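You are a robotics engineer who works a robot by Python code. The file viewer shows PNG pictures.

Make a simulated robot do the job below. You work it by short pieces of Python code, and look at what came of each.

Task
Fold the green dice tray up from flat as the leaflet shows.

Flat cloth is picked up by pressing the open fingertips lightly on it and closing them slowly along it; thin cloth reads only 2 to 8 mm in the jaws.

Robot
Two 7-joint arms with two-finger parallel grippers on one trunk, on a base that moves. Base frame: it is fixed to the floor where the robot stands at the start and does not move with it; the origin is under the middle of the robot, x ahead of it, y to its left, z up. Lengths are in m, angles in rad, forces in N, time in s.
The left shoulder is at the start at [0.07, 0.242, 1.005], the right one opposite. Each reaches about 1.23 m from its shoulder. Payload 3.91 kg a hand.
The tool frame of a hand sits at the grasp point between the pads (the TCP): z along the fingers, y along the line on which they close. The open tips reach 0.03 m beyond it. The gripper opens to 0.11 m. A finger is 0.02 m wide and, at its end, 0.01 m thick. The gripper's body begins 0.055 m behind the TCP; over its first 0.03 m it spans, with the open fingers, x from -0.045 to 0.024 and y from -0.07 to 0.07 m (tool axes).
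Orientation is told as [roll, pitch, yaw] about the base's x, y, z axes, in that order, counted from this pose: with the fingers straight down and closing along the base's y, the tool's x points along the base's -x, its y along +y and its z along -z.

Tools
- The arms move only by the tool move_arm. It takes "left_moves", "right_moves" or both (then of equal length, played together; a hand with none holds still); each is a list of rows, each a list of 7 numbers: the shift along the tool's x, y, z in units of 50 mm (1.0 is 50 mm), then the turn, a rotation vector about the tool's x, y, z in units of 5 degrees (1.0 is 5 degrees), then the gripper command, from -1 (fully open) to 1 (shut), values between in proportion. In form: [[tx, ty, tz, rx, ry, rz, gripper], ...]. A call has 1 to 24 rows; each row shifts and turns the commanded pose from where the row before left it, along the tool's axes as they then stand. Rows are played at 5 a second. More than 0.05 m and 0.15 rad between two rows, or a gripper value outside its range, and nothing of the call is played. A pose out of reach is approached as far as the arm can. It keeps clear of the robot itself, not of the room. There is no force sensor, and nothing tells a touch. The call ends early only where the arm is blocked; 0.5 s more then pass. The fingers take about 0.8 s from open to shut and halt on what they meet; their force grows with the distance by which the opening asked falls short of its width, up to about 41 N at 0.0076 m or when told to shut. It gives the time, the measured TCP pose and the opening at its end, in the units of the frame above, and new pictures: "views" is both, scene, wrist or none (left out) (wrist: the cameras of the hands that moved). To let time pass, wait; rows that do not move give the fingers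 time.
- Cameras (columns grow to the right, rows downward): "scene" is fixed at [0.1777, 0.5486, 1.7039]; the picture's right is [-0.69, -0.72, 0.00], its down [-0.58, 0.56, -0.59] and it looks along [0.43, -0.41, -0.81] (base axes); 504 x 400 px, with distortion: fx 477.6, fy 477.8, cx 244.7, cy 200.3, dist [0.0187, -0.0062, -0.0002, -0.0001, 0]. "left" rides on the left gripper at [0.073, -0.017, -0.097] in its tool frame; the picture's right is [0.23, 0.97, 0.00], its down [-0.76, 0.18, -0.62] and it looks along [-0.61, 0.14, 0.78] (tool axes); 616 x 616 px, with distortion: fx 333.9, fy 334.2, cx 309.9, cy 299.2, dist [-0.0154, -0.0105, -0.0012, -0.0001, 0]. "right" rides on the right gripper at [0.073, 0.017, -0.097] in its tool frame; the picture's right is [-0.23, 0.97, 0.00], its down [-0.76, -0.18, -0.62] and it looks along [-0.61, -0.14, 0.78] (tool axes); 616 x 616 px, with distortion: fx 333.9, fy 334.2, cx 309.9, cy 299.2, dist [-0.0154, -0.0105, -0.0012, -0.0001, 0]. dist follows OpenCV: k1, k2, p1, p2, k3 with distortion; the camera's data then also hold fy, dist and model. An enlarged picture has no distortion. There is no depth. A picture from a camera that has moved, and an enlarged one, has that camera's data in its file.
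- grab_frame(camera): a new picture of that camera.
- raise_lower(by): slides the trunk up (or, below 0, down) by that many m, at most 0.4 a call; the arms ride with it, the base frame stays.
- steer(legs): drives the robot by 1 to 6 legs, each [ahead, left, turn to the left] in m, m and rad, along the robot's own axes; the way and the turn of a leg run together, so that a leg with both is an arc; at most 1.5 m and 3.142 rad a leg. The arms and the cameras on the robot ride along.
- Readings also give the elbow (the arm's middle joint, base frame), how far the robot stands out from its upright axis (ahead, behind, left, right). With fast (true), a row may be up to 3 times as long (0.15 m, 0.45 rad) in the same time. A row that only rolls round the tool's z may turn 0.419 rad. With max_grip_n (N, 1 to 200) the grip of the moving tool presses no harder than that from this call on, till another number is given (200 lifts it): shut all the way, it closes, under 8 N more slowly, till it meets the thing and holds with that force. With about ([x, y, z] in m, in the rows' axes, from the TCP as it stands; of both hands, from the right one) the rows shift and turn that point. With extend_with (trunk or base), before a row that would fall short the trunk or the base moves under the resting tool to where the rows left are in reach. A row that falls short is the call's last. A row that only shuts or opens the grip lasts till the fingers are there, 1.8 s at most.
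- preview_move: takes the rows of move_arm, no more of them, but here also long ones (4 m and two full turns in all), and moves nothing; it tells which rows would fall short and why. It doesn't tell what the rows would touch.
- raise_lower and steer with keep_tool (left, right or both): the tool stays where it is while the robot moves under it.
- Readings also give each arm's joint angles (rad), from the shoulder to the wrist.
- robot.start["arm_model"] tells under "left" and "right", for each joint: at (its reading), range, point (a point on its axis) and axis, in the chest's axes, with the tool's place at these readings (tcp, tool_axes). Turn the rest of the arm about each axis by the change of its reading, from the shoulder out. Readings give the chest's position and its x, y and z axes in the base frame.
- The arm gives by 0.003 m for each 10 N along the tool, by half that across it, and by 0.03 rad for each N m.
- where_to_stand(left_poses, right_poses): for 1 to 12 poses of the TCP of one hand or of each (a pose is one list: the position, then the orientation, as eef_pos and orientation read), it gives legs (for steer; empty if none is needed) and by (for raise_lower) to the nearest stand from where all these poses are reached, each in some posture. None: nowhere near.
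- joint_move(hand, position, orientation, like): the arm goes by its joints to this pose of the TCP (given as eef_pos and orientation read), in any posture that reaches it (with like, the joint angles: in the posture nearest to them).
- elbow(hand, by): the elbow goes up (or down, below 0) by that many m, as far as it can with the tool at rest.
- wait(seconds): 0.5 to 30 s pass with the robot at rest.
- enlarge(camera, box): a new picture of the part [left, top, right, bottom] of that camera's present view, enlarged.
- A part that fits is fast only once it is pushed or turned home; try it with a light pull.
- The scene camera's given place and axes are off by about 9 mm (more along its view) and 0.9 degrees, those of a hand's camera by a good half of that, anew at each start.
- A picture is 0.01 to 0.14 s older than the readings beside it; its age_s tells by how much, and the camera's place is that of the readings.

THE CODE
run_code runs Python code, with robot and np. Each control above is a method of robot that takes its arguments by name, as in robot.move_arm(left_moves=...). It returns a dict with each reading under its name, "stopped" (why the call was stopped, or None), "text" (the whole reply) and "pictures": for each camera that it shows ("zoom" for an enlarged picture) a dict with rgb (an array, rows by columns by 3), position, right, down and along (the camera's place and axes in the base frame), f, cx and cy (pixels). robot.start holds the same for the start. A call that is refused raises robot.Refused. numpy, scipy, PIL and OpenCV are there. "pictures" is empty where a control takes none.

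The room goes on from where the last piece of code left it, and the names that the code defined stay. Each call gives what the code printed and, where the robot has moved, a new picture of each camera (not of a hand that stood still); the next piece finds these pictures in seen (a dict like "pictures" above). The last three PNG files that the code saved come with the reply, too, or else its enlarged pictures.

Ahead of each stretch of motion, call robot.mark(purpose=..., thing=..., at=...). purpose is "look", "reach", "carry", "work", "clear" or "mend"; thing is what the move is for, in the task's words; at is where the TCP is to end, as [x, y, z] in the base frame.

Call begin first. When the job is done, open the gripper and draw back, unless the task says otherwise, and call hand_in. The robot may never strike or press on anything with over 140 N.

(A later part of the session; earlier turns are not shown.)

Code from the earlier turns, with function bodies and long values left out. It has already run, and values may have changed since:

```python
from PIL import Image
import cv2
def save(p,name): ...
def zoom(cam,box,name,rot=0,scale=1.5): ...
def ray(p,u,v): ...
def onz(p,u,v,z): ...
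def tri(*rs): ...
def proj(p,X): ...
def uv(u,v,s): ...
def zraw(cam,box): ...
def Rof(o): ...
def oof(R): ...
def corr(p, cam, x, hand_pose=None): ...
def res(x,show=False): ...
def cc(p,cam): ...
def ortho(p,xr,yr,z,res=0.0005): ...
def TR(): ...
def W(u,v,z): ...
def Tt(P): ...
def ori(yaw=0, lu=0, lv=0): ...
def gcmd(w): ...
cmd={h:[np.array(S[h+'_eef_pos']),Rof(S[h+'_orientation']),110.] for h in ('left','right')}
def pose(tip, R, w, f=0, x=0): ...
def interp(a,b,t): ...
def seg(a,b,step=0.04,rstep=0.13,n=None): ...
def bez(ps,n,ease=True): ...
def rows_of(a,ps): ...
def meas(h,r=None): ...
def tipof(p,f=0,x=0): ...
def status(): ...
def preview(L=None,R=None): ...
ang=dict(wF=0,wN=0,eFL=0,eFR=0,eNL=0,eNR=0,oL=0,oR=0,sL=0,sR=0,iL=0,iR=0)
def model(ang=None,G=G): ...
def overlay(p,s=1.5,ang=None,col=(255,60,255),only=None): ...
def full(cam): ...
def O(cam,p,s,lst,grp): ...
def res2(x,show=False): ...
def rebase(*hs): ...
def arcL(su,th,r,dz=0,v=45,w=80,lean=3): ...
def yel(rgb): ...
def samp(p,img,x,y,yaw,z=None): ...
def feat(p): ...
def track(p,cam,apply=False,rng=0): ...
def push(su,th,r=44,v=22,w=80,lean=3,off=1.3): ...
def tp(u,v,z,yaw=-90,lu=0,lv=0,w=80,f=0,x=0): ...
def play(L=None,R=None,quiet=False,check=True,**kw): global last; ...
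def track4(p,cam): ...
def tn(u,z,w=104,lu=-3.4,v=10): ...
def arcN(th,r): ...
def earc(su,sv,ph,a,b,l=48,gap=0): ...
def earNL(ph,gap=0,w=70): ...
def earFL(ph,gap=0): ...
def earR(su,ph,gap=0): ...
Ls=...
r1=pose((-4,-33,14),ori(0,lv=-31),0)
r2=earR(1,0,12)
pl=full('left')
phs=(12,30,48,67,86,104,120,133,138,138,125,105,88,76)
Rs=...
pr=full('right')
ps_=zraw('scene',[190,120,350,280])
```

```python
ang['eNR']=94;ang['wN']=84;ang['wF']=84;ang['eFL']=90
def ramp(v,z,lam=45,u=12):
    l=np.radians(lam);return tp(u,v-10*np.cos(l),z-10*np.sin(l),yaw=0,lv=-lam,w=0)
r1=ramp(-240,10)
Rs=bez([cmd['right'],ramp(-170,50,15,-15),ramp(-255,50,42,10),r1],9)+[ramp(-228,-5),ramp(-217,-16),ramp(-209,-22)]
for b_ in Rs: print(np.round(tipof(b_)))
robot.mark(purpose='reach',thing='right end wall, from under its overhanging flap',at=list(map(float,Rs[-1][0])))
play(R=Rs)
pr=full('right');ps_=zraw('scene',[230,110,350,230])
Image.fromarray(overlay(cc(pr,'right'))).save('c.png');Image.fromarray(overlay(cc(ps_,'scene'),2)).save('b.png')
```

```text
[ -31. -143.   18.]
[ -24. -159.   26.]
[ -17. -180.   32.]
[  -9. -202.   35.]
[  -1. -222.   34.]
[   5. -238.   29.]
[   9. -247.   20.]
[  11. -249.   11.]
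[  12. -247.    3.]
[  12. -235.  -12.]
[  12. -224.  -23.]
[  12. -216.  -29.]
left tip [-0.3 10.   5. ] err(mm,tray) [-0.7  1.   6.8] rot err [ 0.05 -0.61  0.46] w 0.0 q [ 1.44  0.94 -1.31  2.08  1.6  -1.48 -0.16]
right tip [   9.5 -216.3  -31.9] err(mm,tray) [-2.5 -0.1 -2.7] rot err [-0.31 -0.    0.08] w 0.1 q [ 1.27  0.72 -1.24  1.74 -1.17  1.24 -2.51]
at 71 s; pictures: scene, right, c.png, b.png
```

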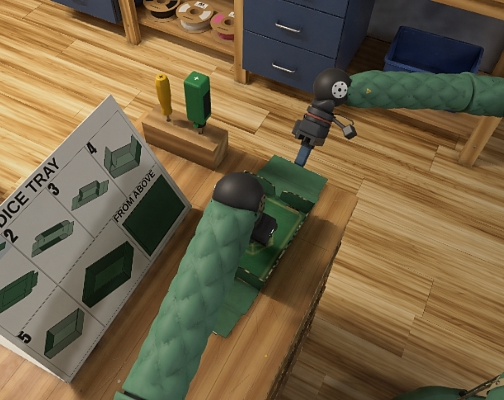

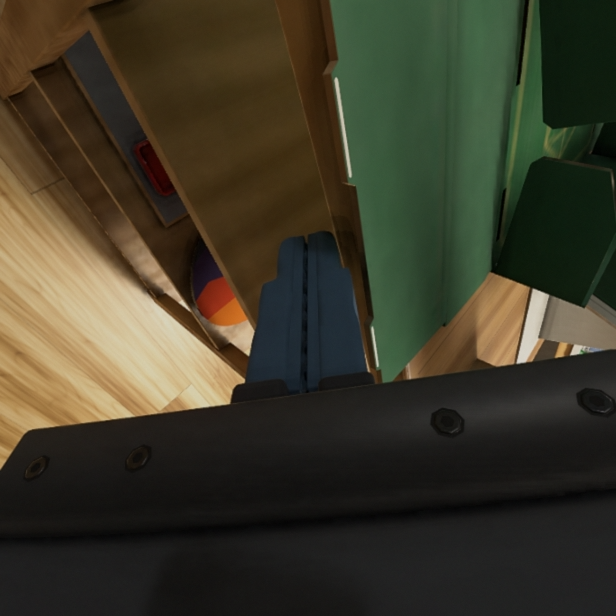

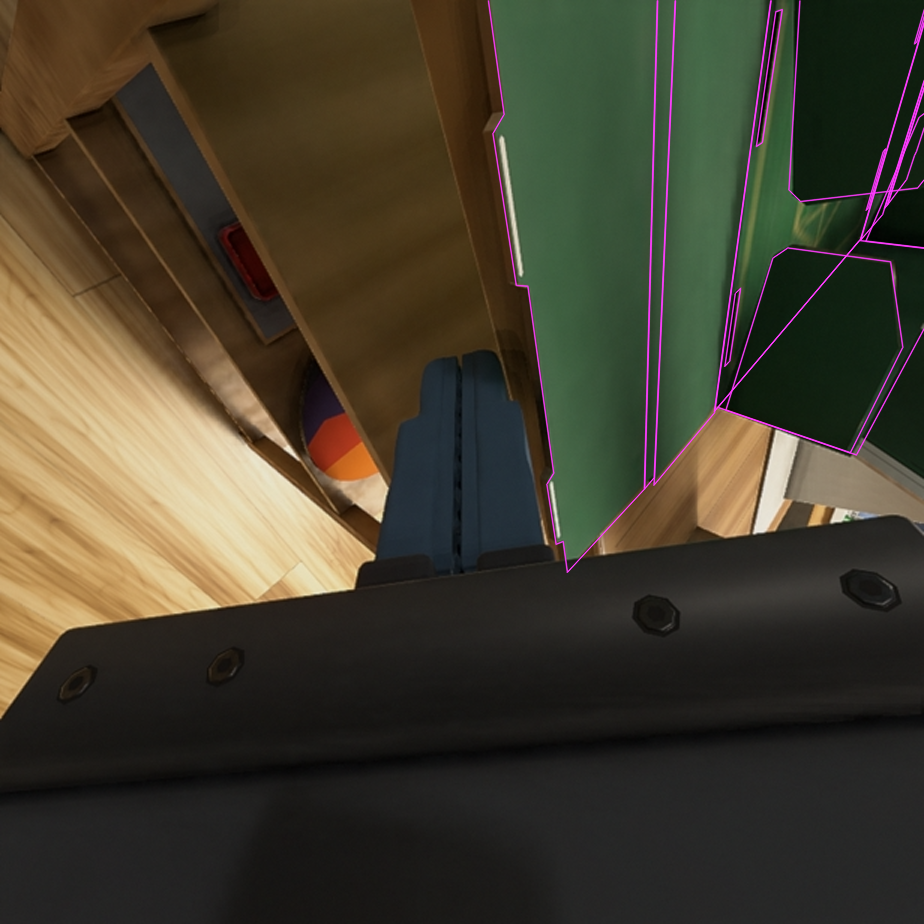

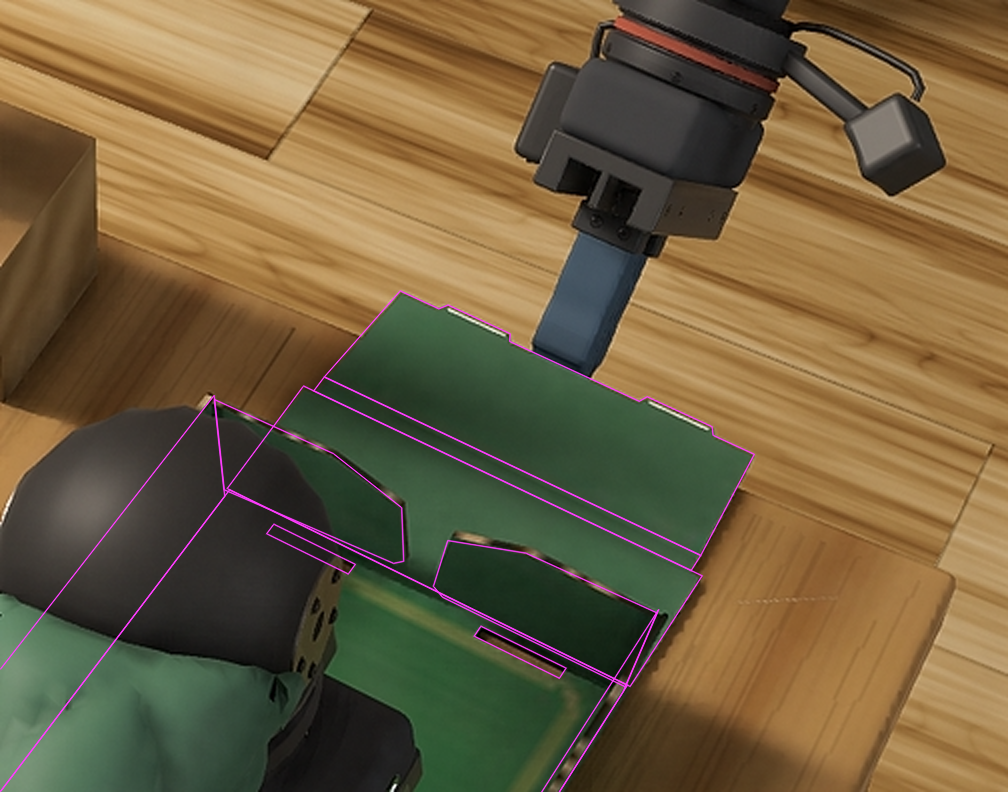

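```python
Rs=[ramp(v,z,u=8) for v,z in ((-208,-10),(-207,3),(-203,16),(-193,27),(-179,36),(-163,42))]
robot.mark(purpose='work',thing='fold the right end wall up',at=list(map(float,ramp(-111,47)[0])))
play(R=Rs)
pr=full('right');ps_=zraw('scene',[230,110,350,230])
Image.fromarray(overlay(cc(pr,'right'),ang=dict(ang,oR=35))).save('c.png');Image.fromarray(overlay(cc(ps_,'scene'),2,ang=dict(ang,oR=35))).save('b.png')
```

```text
left tip [-0.5 10.3  5. ] err(mm,tray) [-0.9  1.2  6.8] rot err [ 0.16 -0.66  0.48] w 0.0 q [ 1.44  0.94 -1.31  2.07  1.61 -1.48 -0.16]
right tip [   6.8 -170.1   35.5] err(mm,tray) [-1.2  0.1  0.7] rot err [-0.37 -0.11  0.02] w 0.1 q [ 1.35  0.67 -1.23  1.77 -1.15  1.24 -2.39]
at 72 s; pictures: scene, right, c.png, b.png
```

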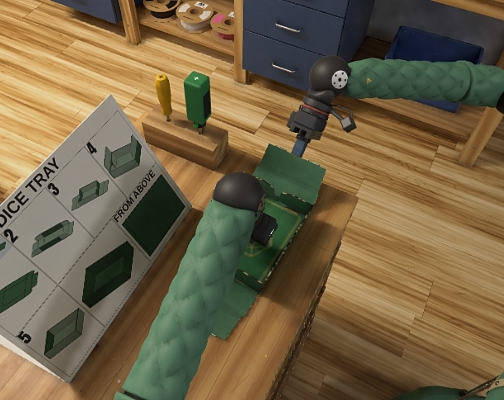

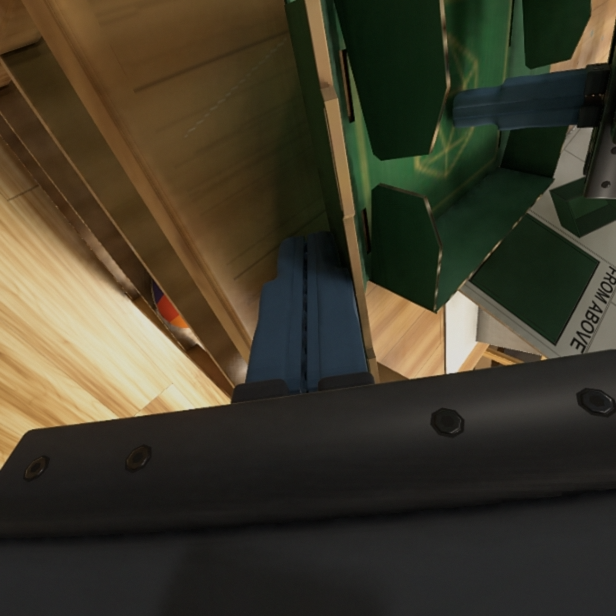

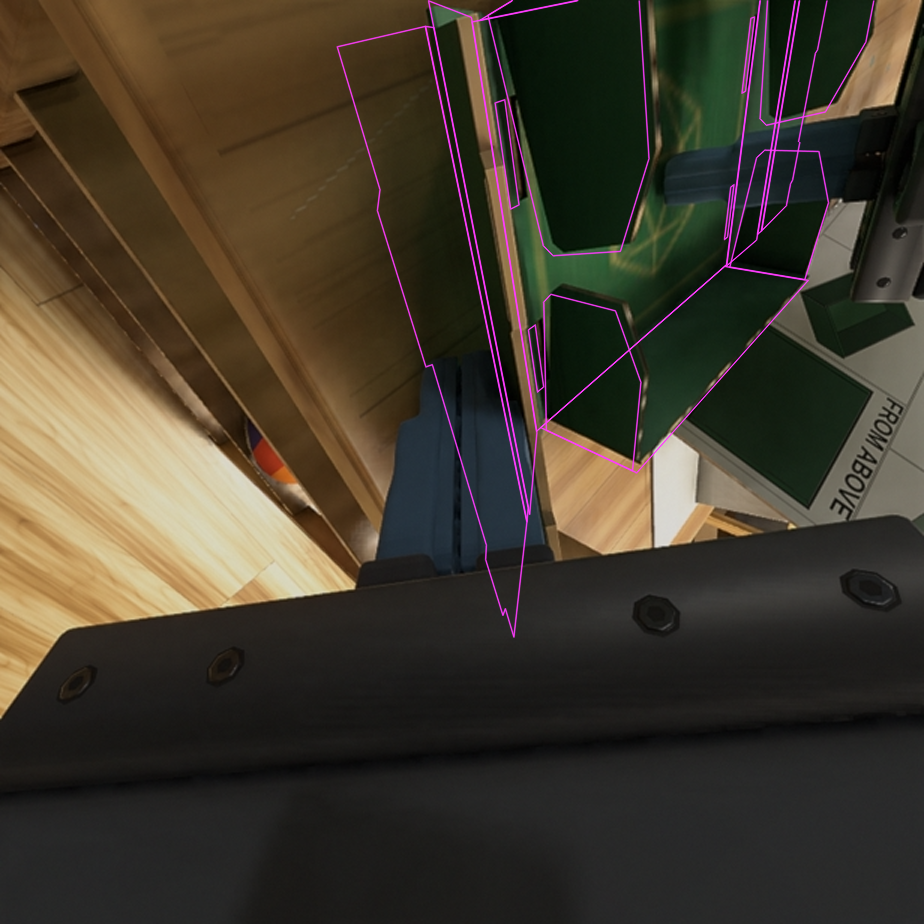

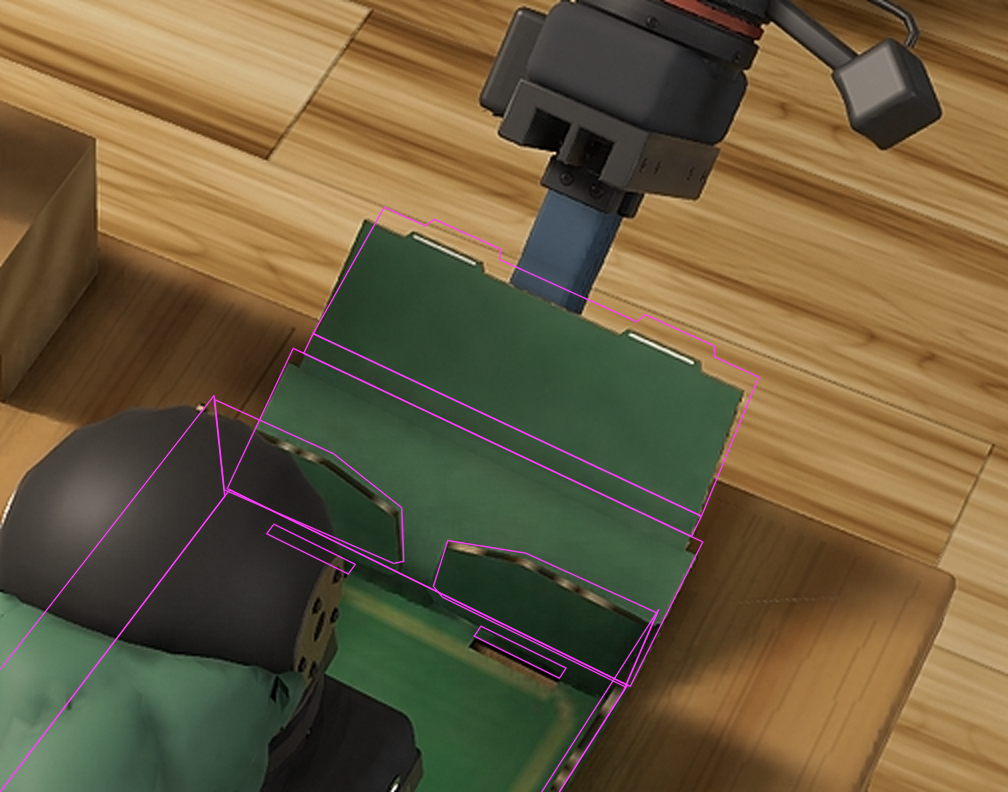

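```python
pl=full('left');track4(pl,'left');ps_=zraw('scene',[190,120,350,300]);track4(ps_,'scene');track(ps_,'scene',True);status()
Image.fromarray(overlay(cc(pl,'left'))).save('a.png')
A=dict(ang,oR=38,sR=4,iR=5)
Image.fromarray(overlay(cc(pr,'right'),ang=A)).save('c.png');Image.fromarray(overlay(cc(ps_,'scene'),2,ang=A)).save('b.png')
```

```text
left du,dv,dyaw,dz [ 0.1   4.51 -0.02 -1.15] ncc 0.988
scene du,dv,dyaw,dz [-0.37  4.17 -0.06 -1.28] ncc 0.989
scene du,dv,dyaw [-0.67  4.99 -0.01] ncc 0.99
left tip [0.1 5.3 5. ] err(mm,tray) [-0.9  1.2  6.8] rot err [ 0.16 -0.66  0.48] w 0.0 q [ 1.44  0.94 -1.31  2.07  1.61 -1.48 -0.16]
right tip [   7.5 -175.1   35.5] err(mm,tray) [-1.2  0.1  0.7] rot err [-0.37 -0.11  0.02] w 0.1 q [ 1.35  0.67 -1.23  1.77 -1.15  1.24 -2.39]
at 72 s; pictures: a.png, c.png, b.png
```

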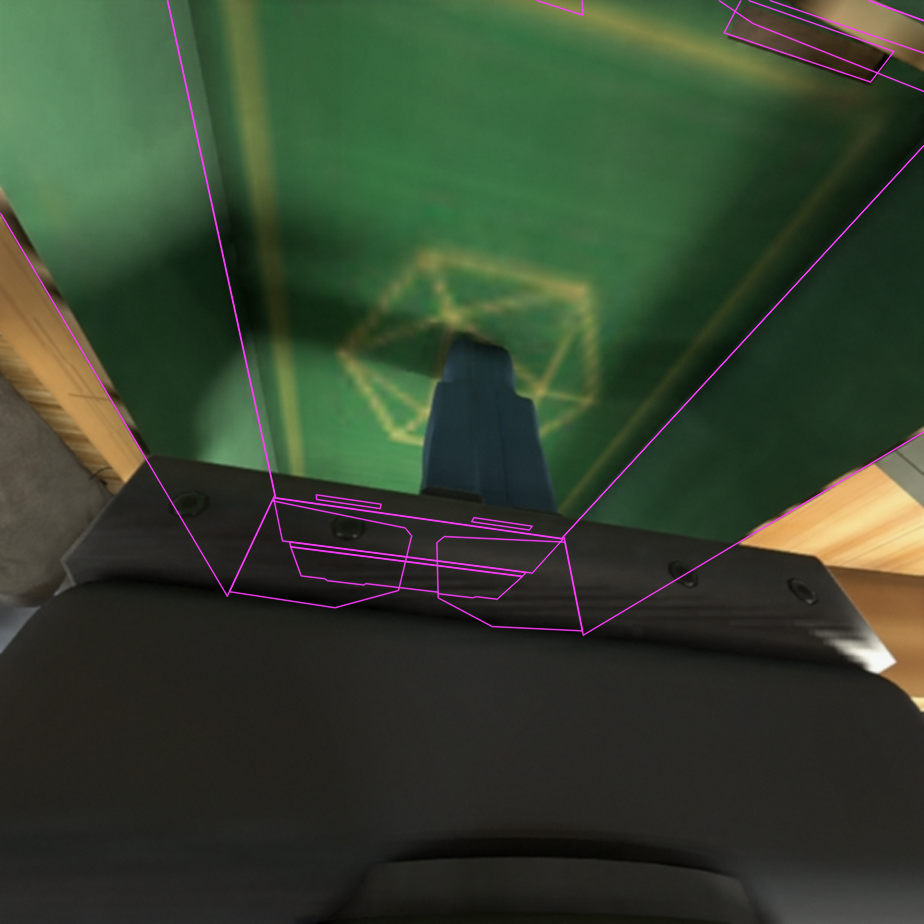

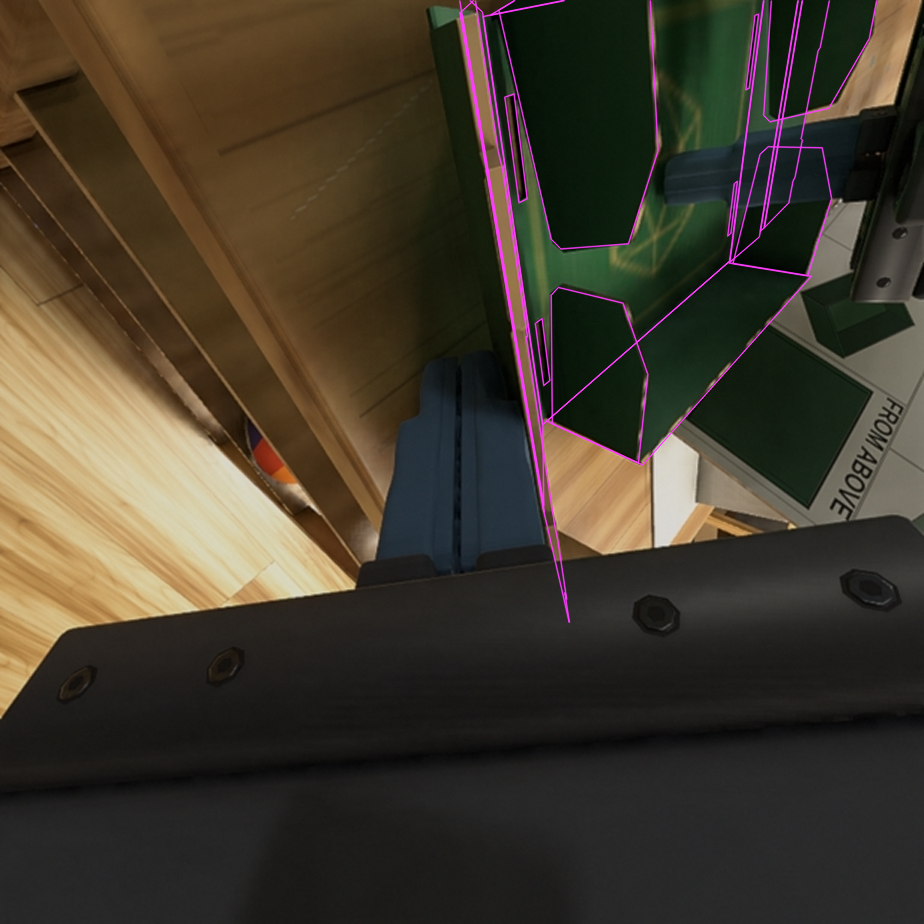

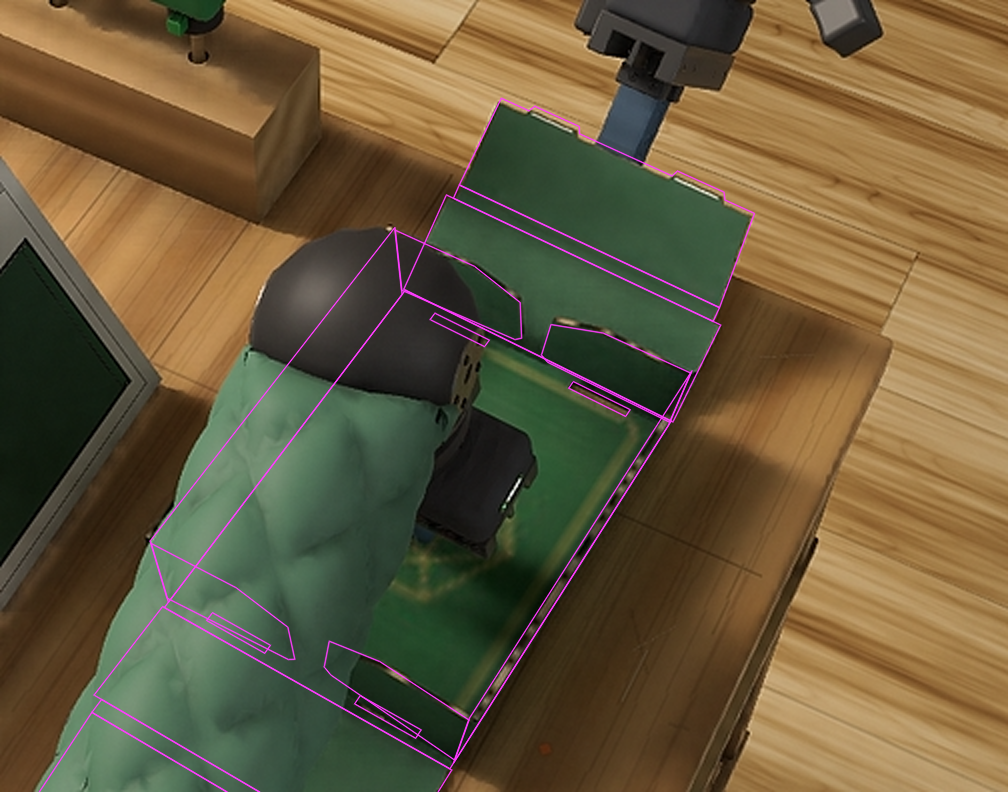

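```python
Rs=[ramp(v,z,u=8) for v,z in ((-158,44),(-147,46),(-136,47.5),(-126,48),(-118,48),(-112,48))]
play(R=Rs)
pr=full('right');ps_=zraw('scene',[190,120,350,300]);track(ps_,'scene',True)
A=dict(ang,oR=88)
Image.fromarray(overlay(cc(pr,'right'),ang=A)).save('c.png');Image.fromarray(overlay(cc(ps_,'scene'),2,ang=A)).save('b.png')
```

```text
left tip [0.1 5.3 5. ] err(mm,tray) [-0.9  1.3  6.8] rot err [ 0.05 -0.5   0.32] w 0.0 q [ 1.44  0.94 -1.31  2.08  1.6  -1.48 -0.17]
right tip [   5.4 -120.1   40.7] err(mm,tray) [-2.6 -0.9 -0.1] rot err [-0.31  0.06 -0.03] w 0.1 q [ 1.36  0.6  -1.25  1.79 -1.2   1.2  -2.31]
scene du,dv,dyaw [ 0.03 -0.08  0.05] ncc 0.99
at 74 s; pictures: scene, right, c.png, b.png
```

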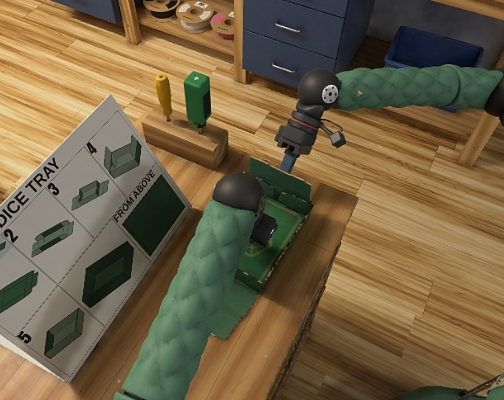

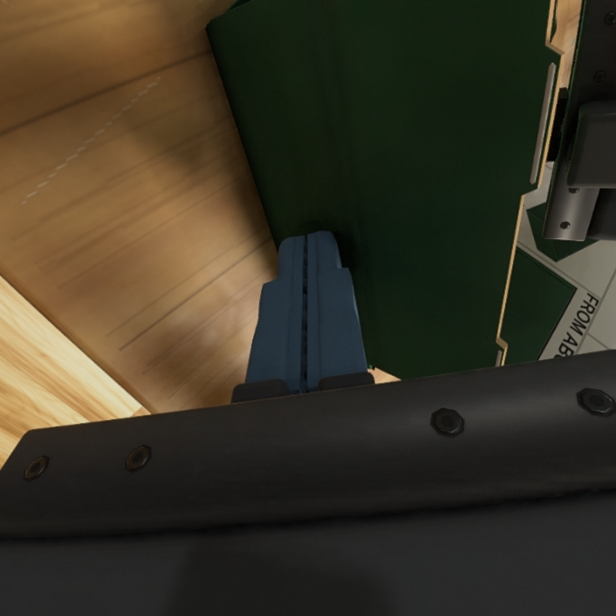

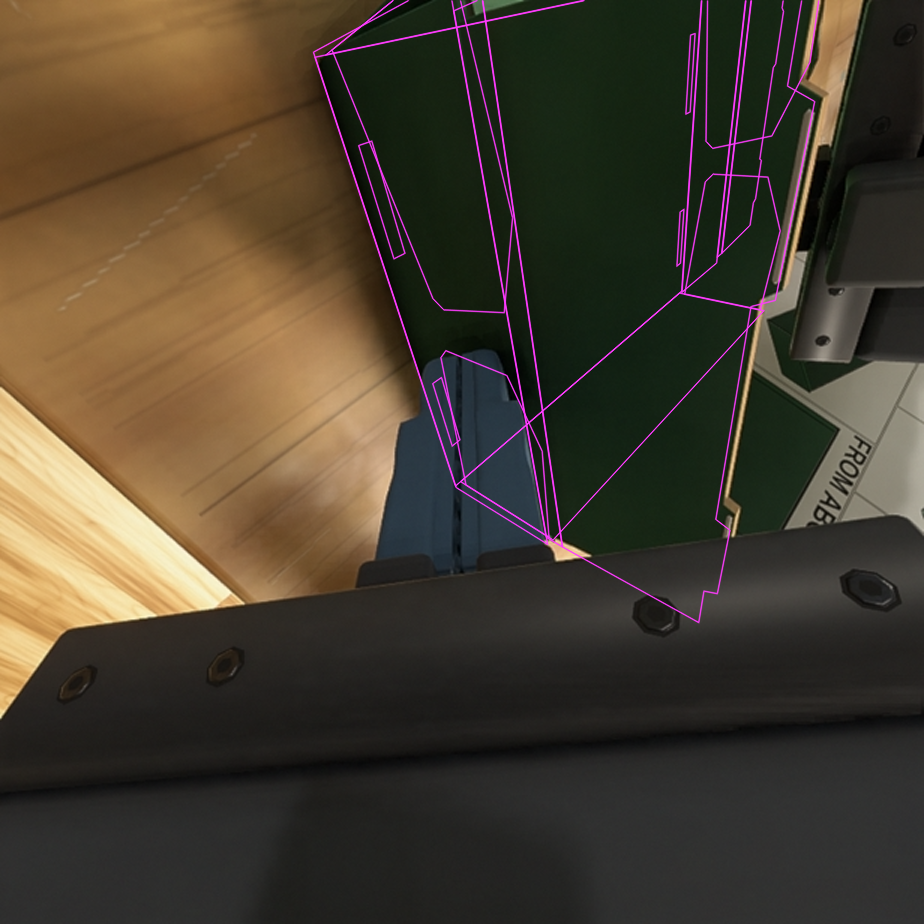

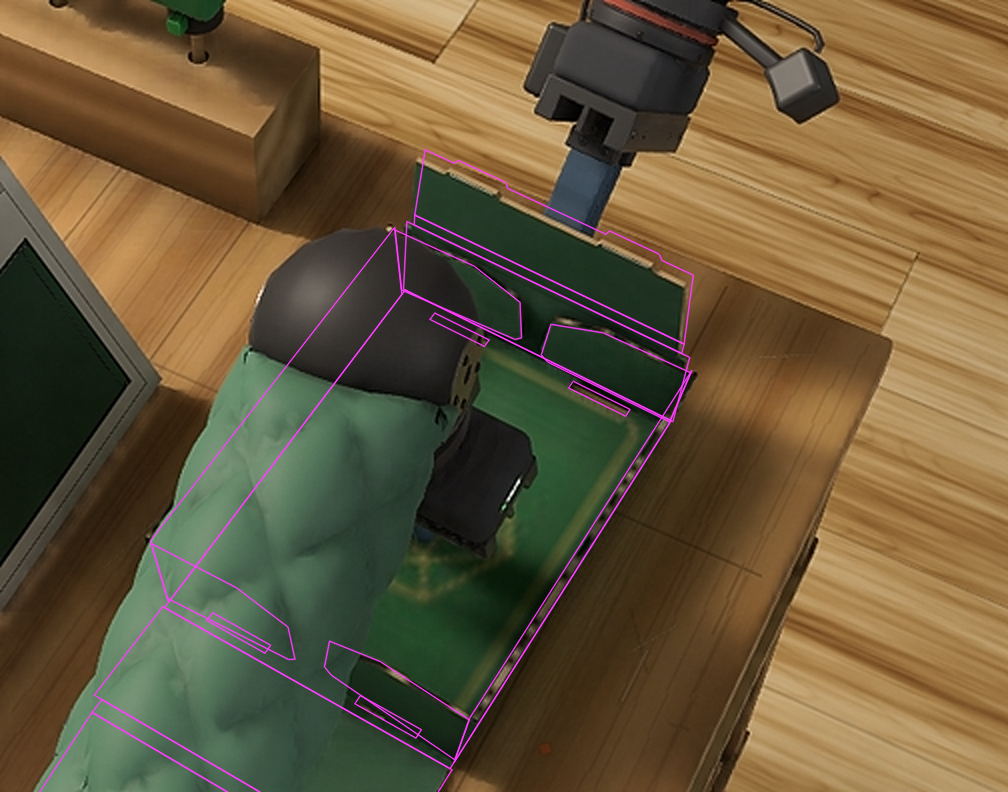

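```python
Rh=tp(0,-5,6,yaw=0,lv=-18,w=0)
r3=ramp(-200,80,36,6)
Rs=[ramp(-124,48,u=8),ramp(-142,45,u=8),ramp(-163,48,44,8),ramp(-185,62,41,7),r3]+bez([r3,ramp(-215,135,28,4),ramp(-15,150,18,0),Rh],13)+[tp(0,-4,0.5,yaw=0,lv=-18,w=0),tp(0,-3.6,-2.3,yaw=0,lv=-18,w=0)]
def tl(v,z,w=56,lam=4.5,u=0): return tp(u,v,z,yaw=0,lv=lam,f=1,w=w)
l1=tp(0,6,16,lv=15,w=0);Lg=tl(225,10)
Ls=[cmd['left']]*3+[l1]+bez([l1,tp(0,20,120,lv=10,w=0,yaw=-75),tp(0,195,130,lv=5,w=40,yaw=-10),Lg],15)+[tl(225,5)]
for a_,b_ in zip(Ls,Rs): print(np.round(tipof(a_,1)),np.round(tipof(a_,-1)),np.round(tipof(b_)))
preview(L=Ls,R=Rs);
```

```text
[ 1.  4. -2.] [ 1.  4. -2.] [   8. -131.   41.]
[ 1.  4. -2.] [ 1.  4. -2.] [   8. -149.   38.]
[ 1.  4. -2.] [ 1.  4. -2.] [   8. -170.   41.]
[-0.  6. 16.] [-0.  6. 16.] [   7. -193.   55.]
[ 0.  8. 28.] [-0.  8. 28.] [   6. -208.   74.]
[ 1. 14. 42.] [-0. 14. 42.] [   6. -209.   82.]
[ 1. 23. 57.] [-1. 22. 57.] [   5. -206.   91.]
[ 3. 36. 71.] [-2. 35. 71.] [   5. -197.  100.]
[ 5. 54. 82.] [-4. 50. 83.] [   4. -182.  108.]
[ 6. 76. 91.] [-5. 69. 92.] [   3. -161.  114.]
[  8. 101.  96.] [-6. 88. 97.] [   3. -134.  115.]
[  8. 127.  96.] [ -7. 108.  98.] [   2. -105.  111.]
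[  8. 153.  91.] [ -7. 126.  94.] [  1. -77. 102.]
[  7. 176.  82.] [ -6. 141.  86.] [  1. -51.  87.]
[  5. 195.  70.] [ -5. 153.  74.] [  0. -31.  68.]
[  3. 209.  55.] [ -3. 162.  59.] [  0. -17.  47.]
[  2. 218.  39.] [ -2. 167.  43.] [ 0. -9. 25.]
[  1. 223.  23.] [ -1. 169.  28.] [-0. -5.  6.]
[  0. 225.  10.] [  0. 169.  14.] [ 0. -4.  0.]
[  0. 225.   5.] [  0. 169.   9.] [ 0. -4. -2.]
every row is in reach
at 74 s; pictures: scene
```

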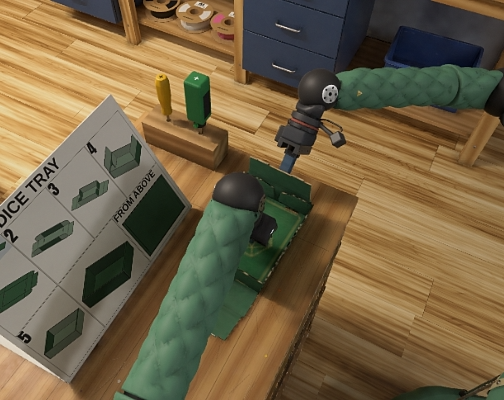

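```python
robot.mark(purpose='reach',thing='base of the dice tray, to hold it for the left end wall',at=list(map(float,Rh[0])))
play(R=Rs[:5])
pr=full('right');ps_=zraw('scene',[190,120,350,300]);track(ps_,'scene',True)
A=dict(ang,oR=52,sR=2,iR=2)
Image.fromarray(overlay(cc(pr,'right'),ang=A)).save('c.png');Image.fromarray(overlay(cc(ps_,'scene'),2,ang=A)).save('b.png')
```

```text
left tip [0.  5.4 5. ] err(mm,tray) [-0.9  1.3  6.8] rot err [ 0.05 -0.5   0.32] w 0.0 q [ 1.44  0.94 -1.31  2.08  1.6  -1.48 -0.16]
right tip [   3.7 -205.5   73.3] err(mm,tray) [-2.2  2.8 -0.7] rot err [-0.48  0.23 -0.02] w 0.1 q [ 1.46  0.68 -1.26  1.76 -1.19  1.37 -2.34]
scene du,dv,dyaw [ 0.03  0.05 -0.09] ncc 0.99
at 76 s; pictures: scene, right, c.png, b.png
```

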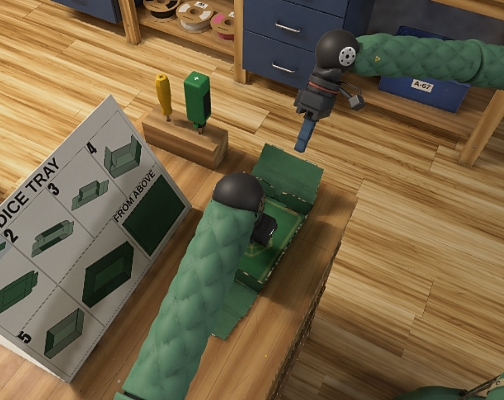

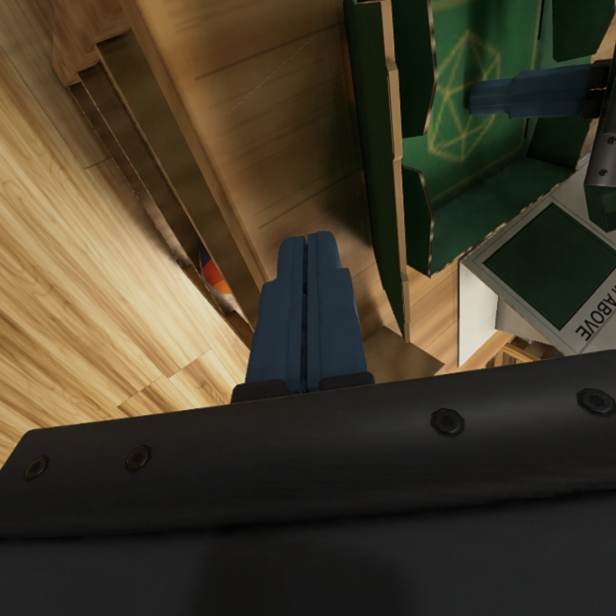

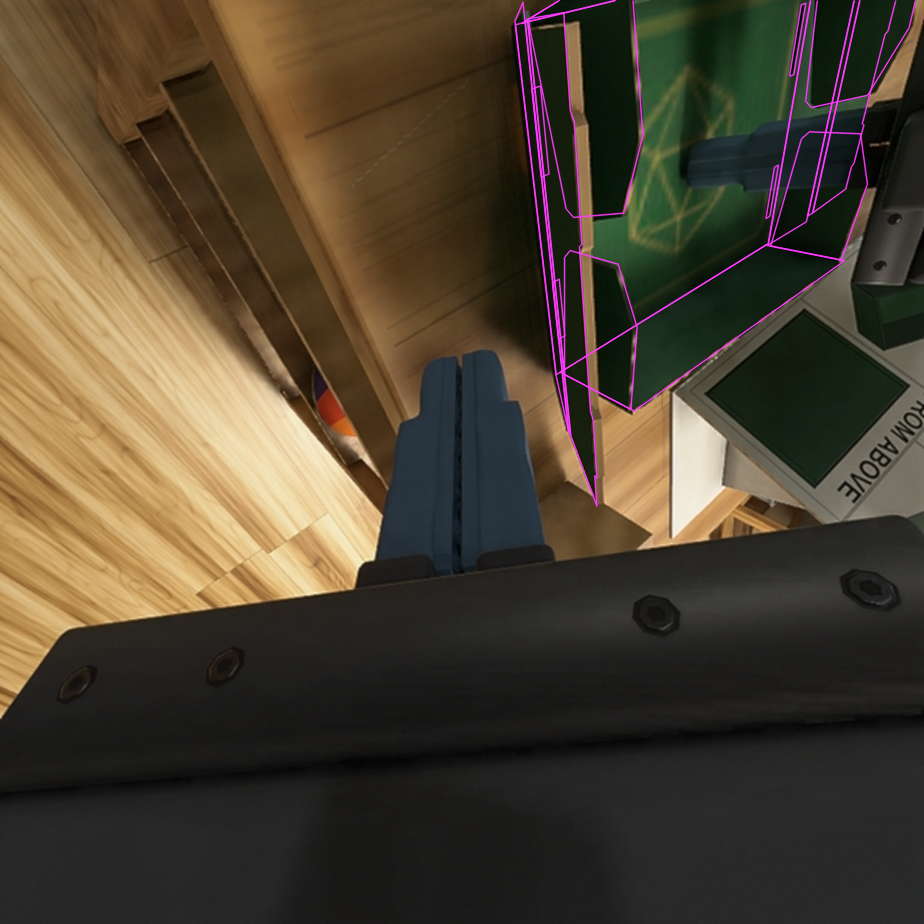

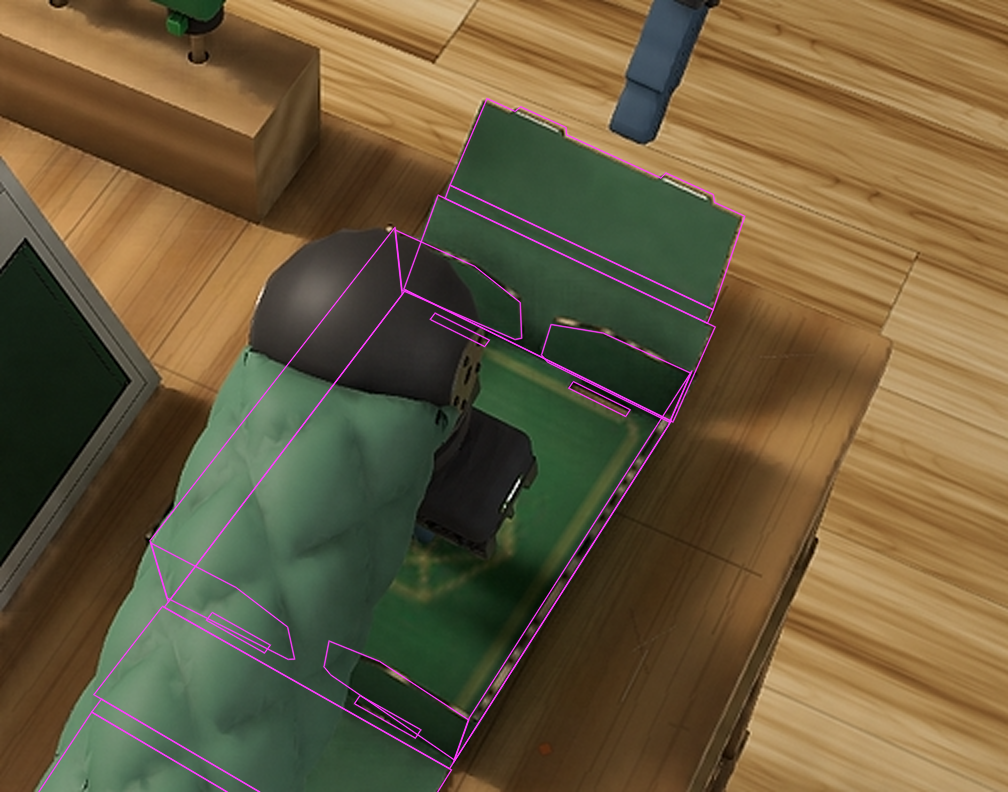

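```python
ang.update(oR=52,sR=2,iR=2)
robot.mark(purpose='reach',thing='left end wall, by its flap (right hand to the base, to hold it)',at=list(map(float,Ls[-1][0])))
play(L=Ls[3:],R=Rs[5:])
print(tipof(meas('left'),1),tipof(meas('left'),-1))
pl=full('left');pr=full('right');ps_=zraw('scene',[150,120,350,340]);track(ps_,'scene');track(pr,'right')
Image.fromarray(overlay(cc(pl,'left'))).save('a.png');Image.fromarray(overlay(cc(pr,'right'))).save('c.png');Image.fromarray(overlay(cc(ps_,'scene'),2)).save('b.png')
```

```text
Traceback (most recent call last):
  File "code58", line 4, in <module>
    play(L=Ls[3:],R=Rs[5:])
    ~~~~^^^^^^^^^^^^^^^^^^^
  File "code29", line 10, in play
    assert np.linalg.norm(r_[:3])<=1.0 and np.radians(5*np.linalg.norm(r_[3:6]))<=0.15,(h,r_)
           ^^^^^^^^^^^^^^^^^^^^^^^^^^^^^^^^^^^^^^^^^^^^^^^^^^^^^^^^^^^^^^^^^^^^^^^^^^^
AssertionError: ('left', [0.32064360746939063, 0.14548359620128343, -0.24862007494742044, -0.13008793311172767, 0.1798062708705869, -1.7516741557852782, 0.7533991284363636])
at 76 s; pictures: none, as the robot has not moved
```

```python
L2=[l1]+bez([l1,tp(0,20,120,lv=10,w=0,yaw=-75),tp(0,195,130,lv=5,w=40,yaw=-10),Lg],17)+[tl(225,5)]
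R2=bez([r3,ramp(-215,135,28,4),ramp(-15,150,18,0),Rh],16)+[tp(0,-4,0.5,yaw=0,lv=-18,w=0),tp(0,-3.6,-2.3,yaw=0,lv=-18,w=0)]
play(L=L2,R=R2)
print(tipof(meas('left'),1),tipof(meas('left'),-1))
pl=full('left');pr=full('right');ps_=zraw('scene',[150,120,350,340]);track(ps_,'scene');track(pr,'right')
Image.fromarray(overlay(cc(pl,'left'))).save('a.png');Image.fromarray(overlay(cc(pr,'right'))).save('c.png');Image.fromarray(overlay(cc(ps_,'scene'),2)).save('b.png')
```

```text
left tip [ -2.5 197.4   7.6] err(mm,tray) [-2.7  0.4  0.4] rot err [-0.08 -0.52  0.47] w 55.6 q [ 1.51  1.23 -1.37  2.13  1.64 -1.62  1.18]
right tip [-0.6 -4.8  4.9] err(mm,tray) [-0.5 -1.   7.3] rot err [-0.47  0.11 -0.04] w 0.1 q [ 1.57  0.33 -1.48  1.76 -1.43  1.38 -2.  ]
[ -2.6602 225.1464   5.3756] [ -2.2449 169.7258   9.8187]
scene du,dv,dyaw [ 0.1   0.12 -0.15] ncc 0.96
right du,dv,dyaw [ 0.75 -0.23  0.18] ncc 0.98
at 80 s; pictures: scene, right, left, a.png, c.png, b.png
```

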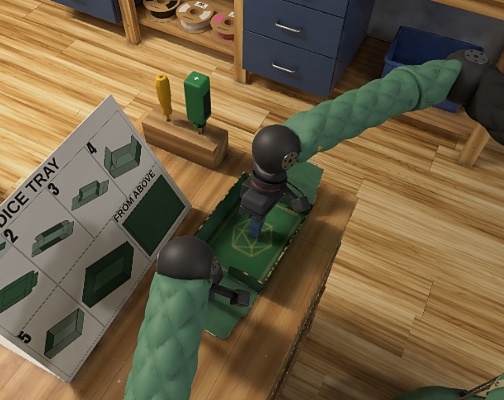

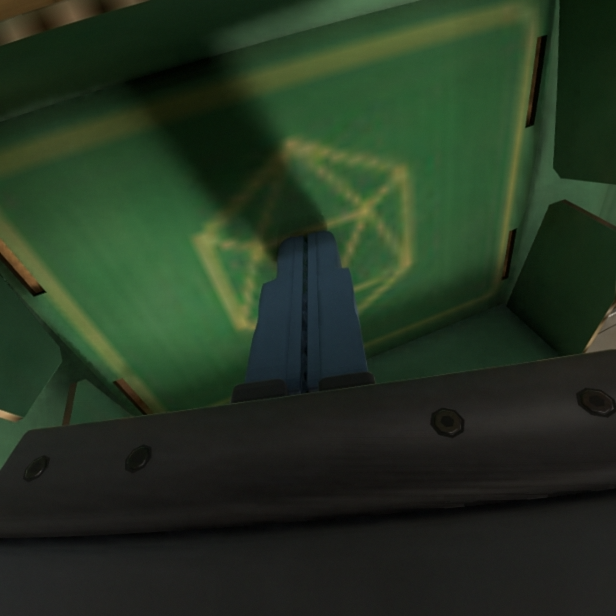

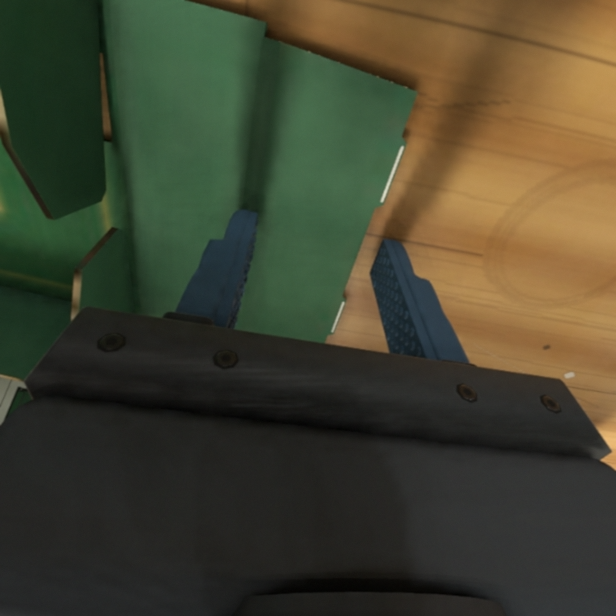

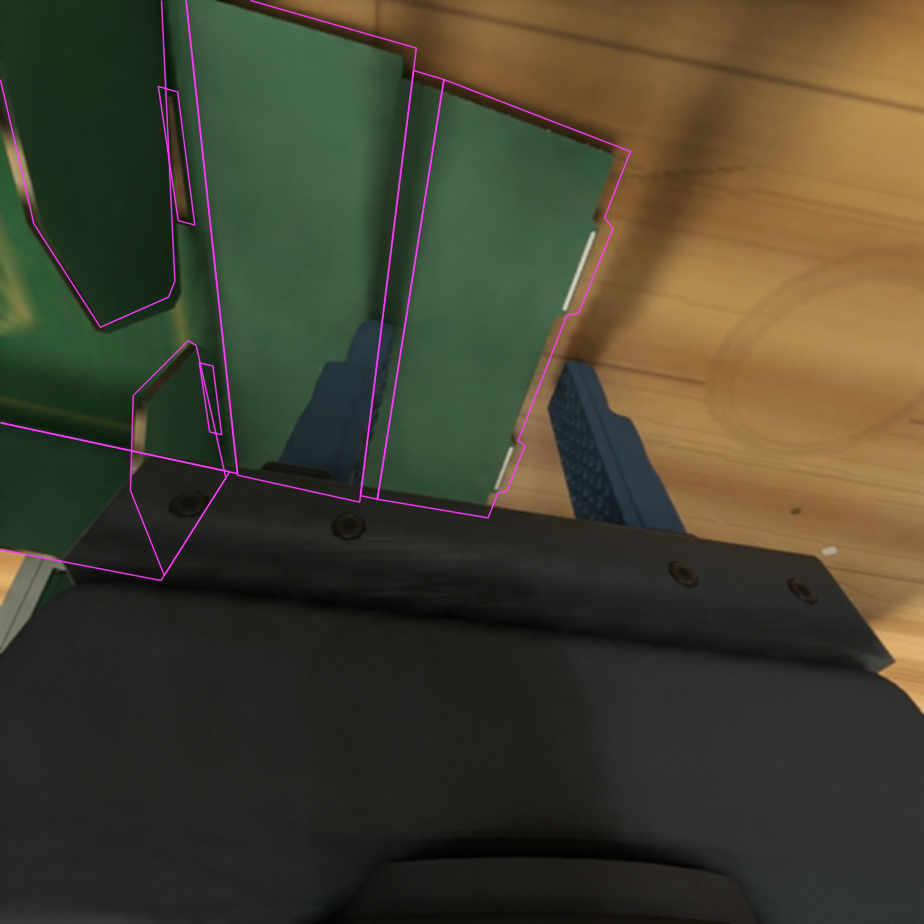

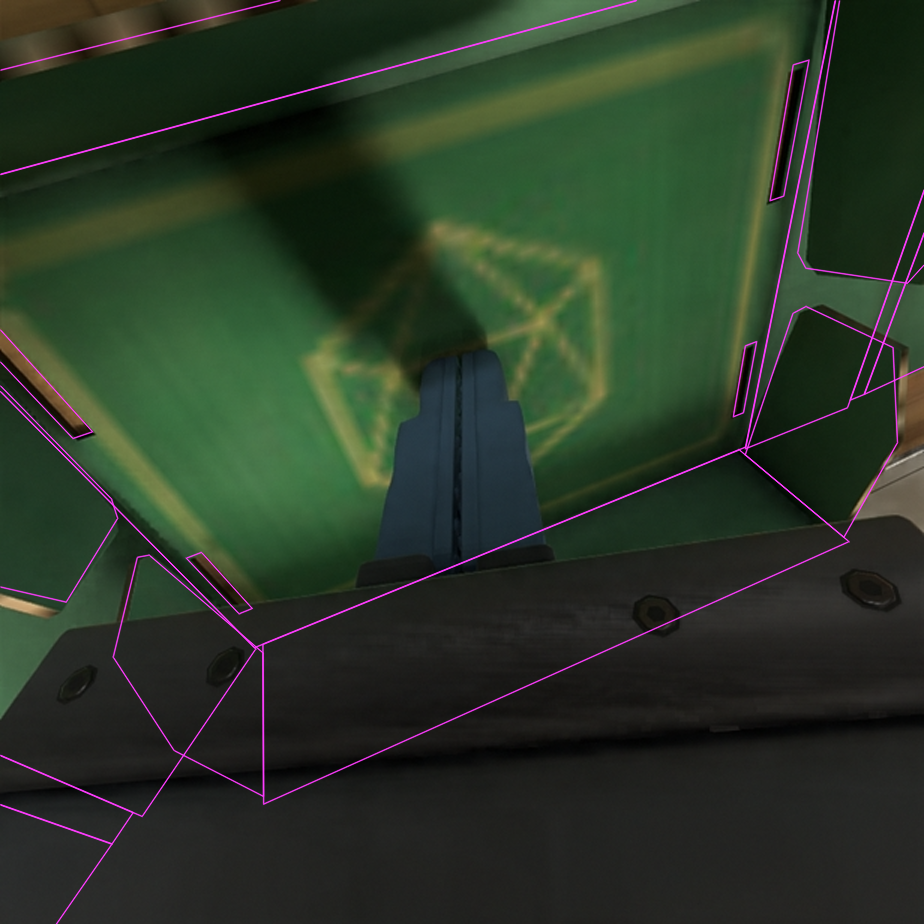

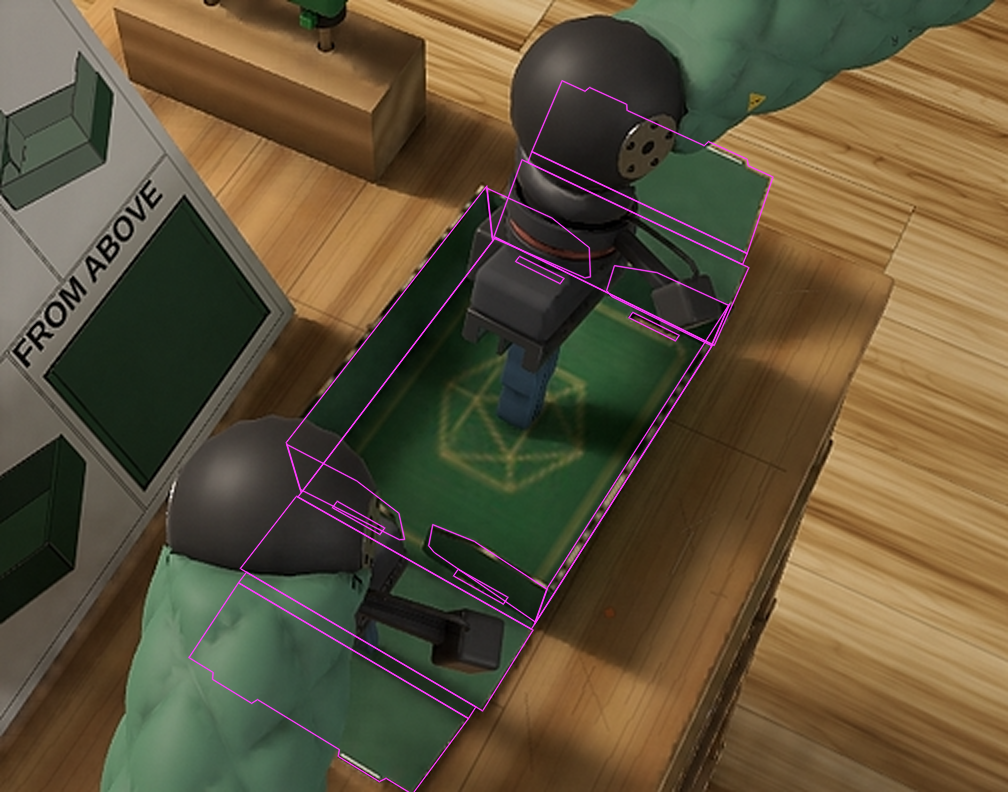

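```python
pz=zraw('left',[70,0,450,380]);pz2=zraw('left',[310,170,430,350])
im=cv2.resize(pz['rgb'],None,fx=2,fy=2,interpolation=cv2.INTER_CUBIC).astype('f4')
Image.fromarray(np.clip((im-20)*2.0,0,255).astype('u1')).save('a.png');Image.fromarray(cv2.resize(pz2['rgb'],None,fx=1.5,fy=1.5,interpolation=cv2.INTER_CUBIC)).save('b.png')
```

```text
at 80 s; pictures: a.png, b.png
```

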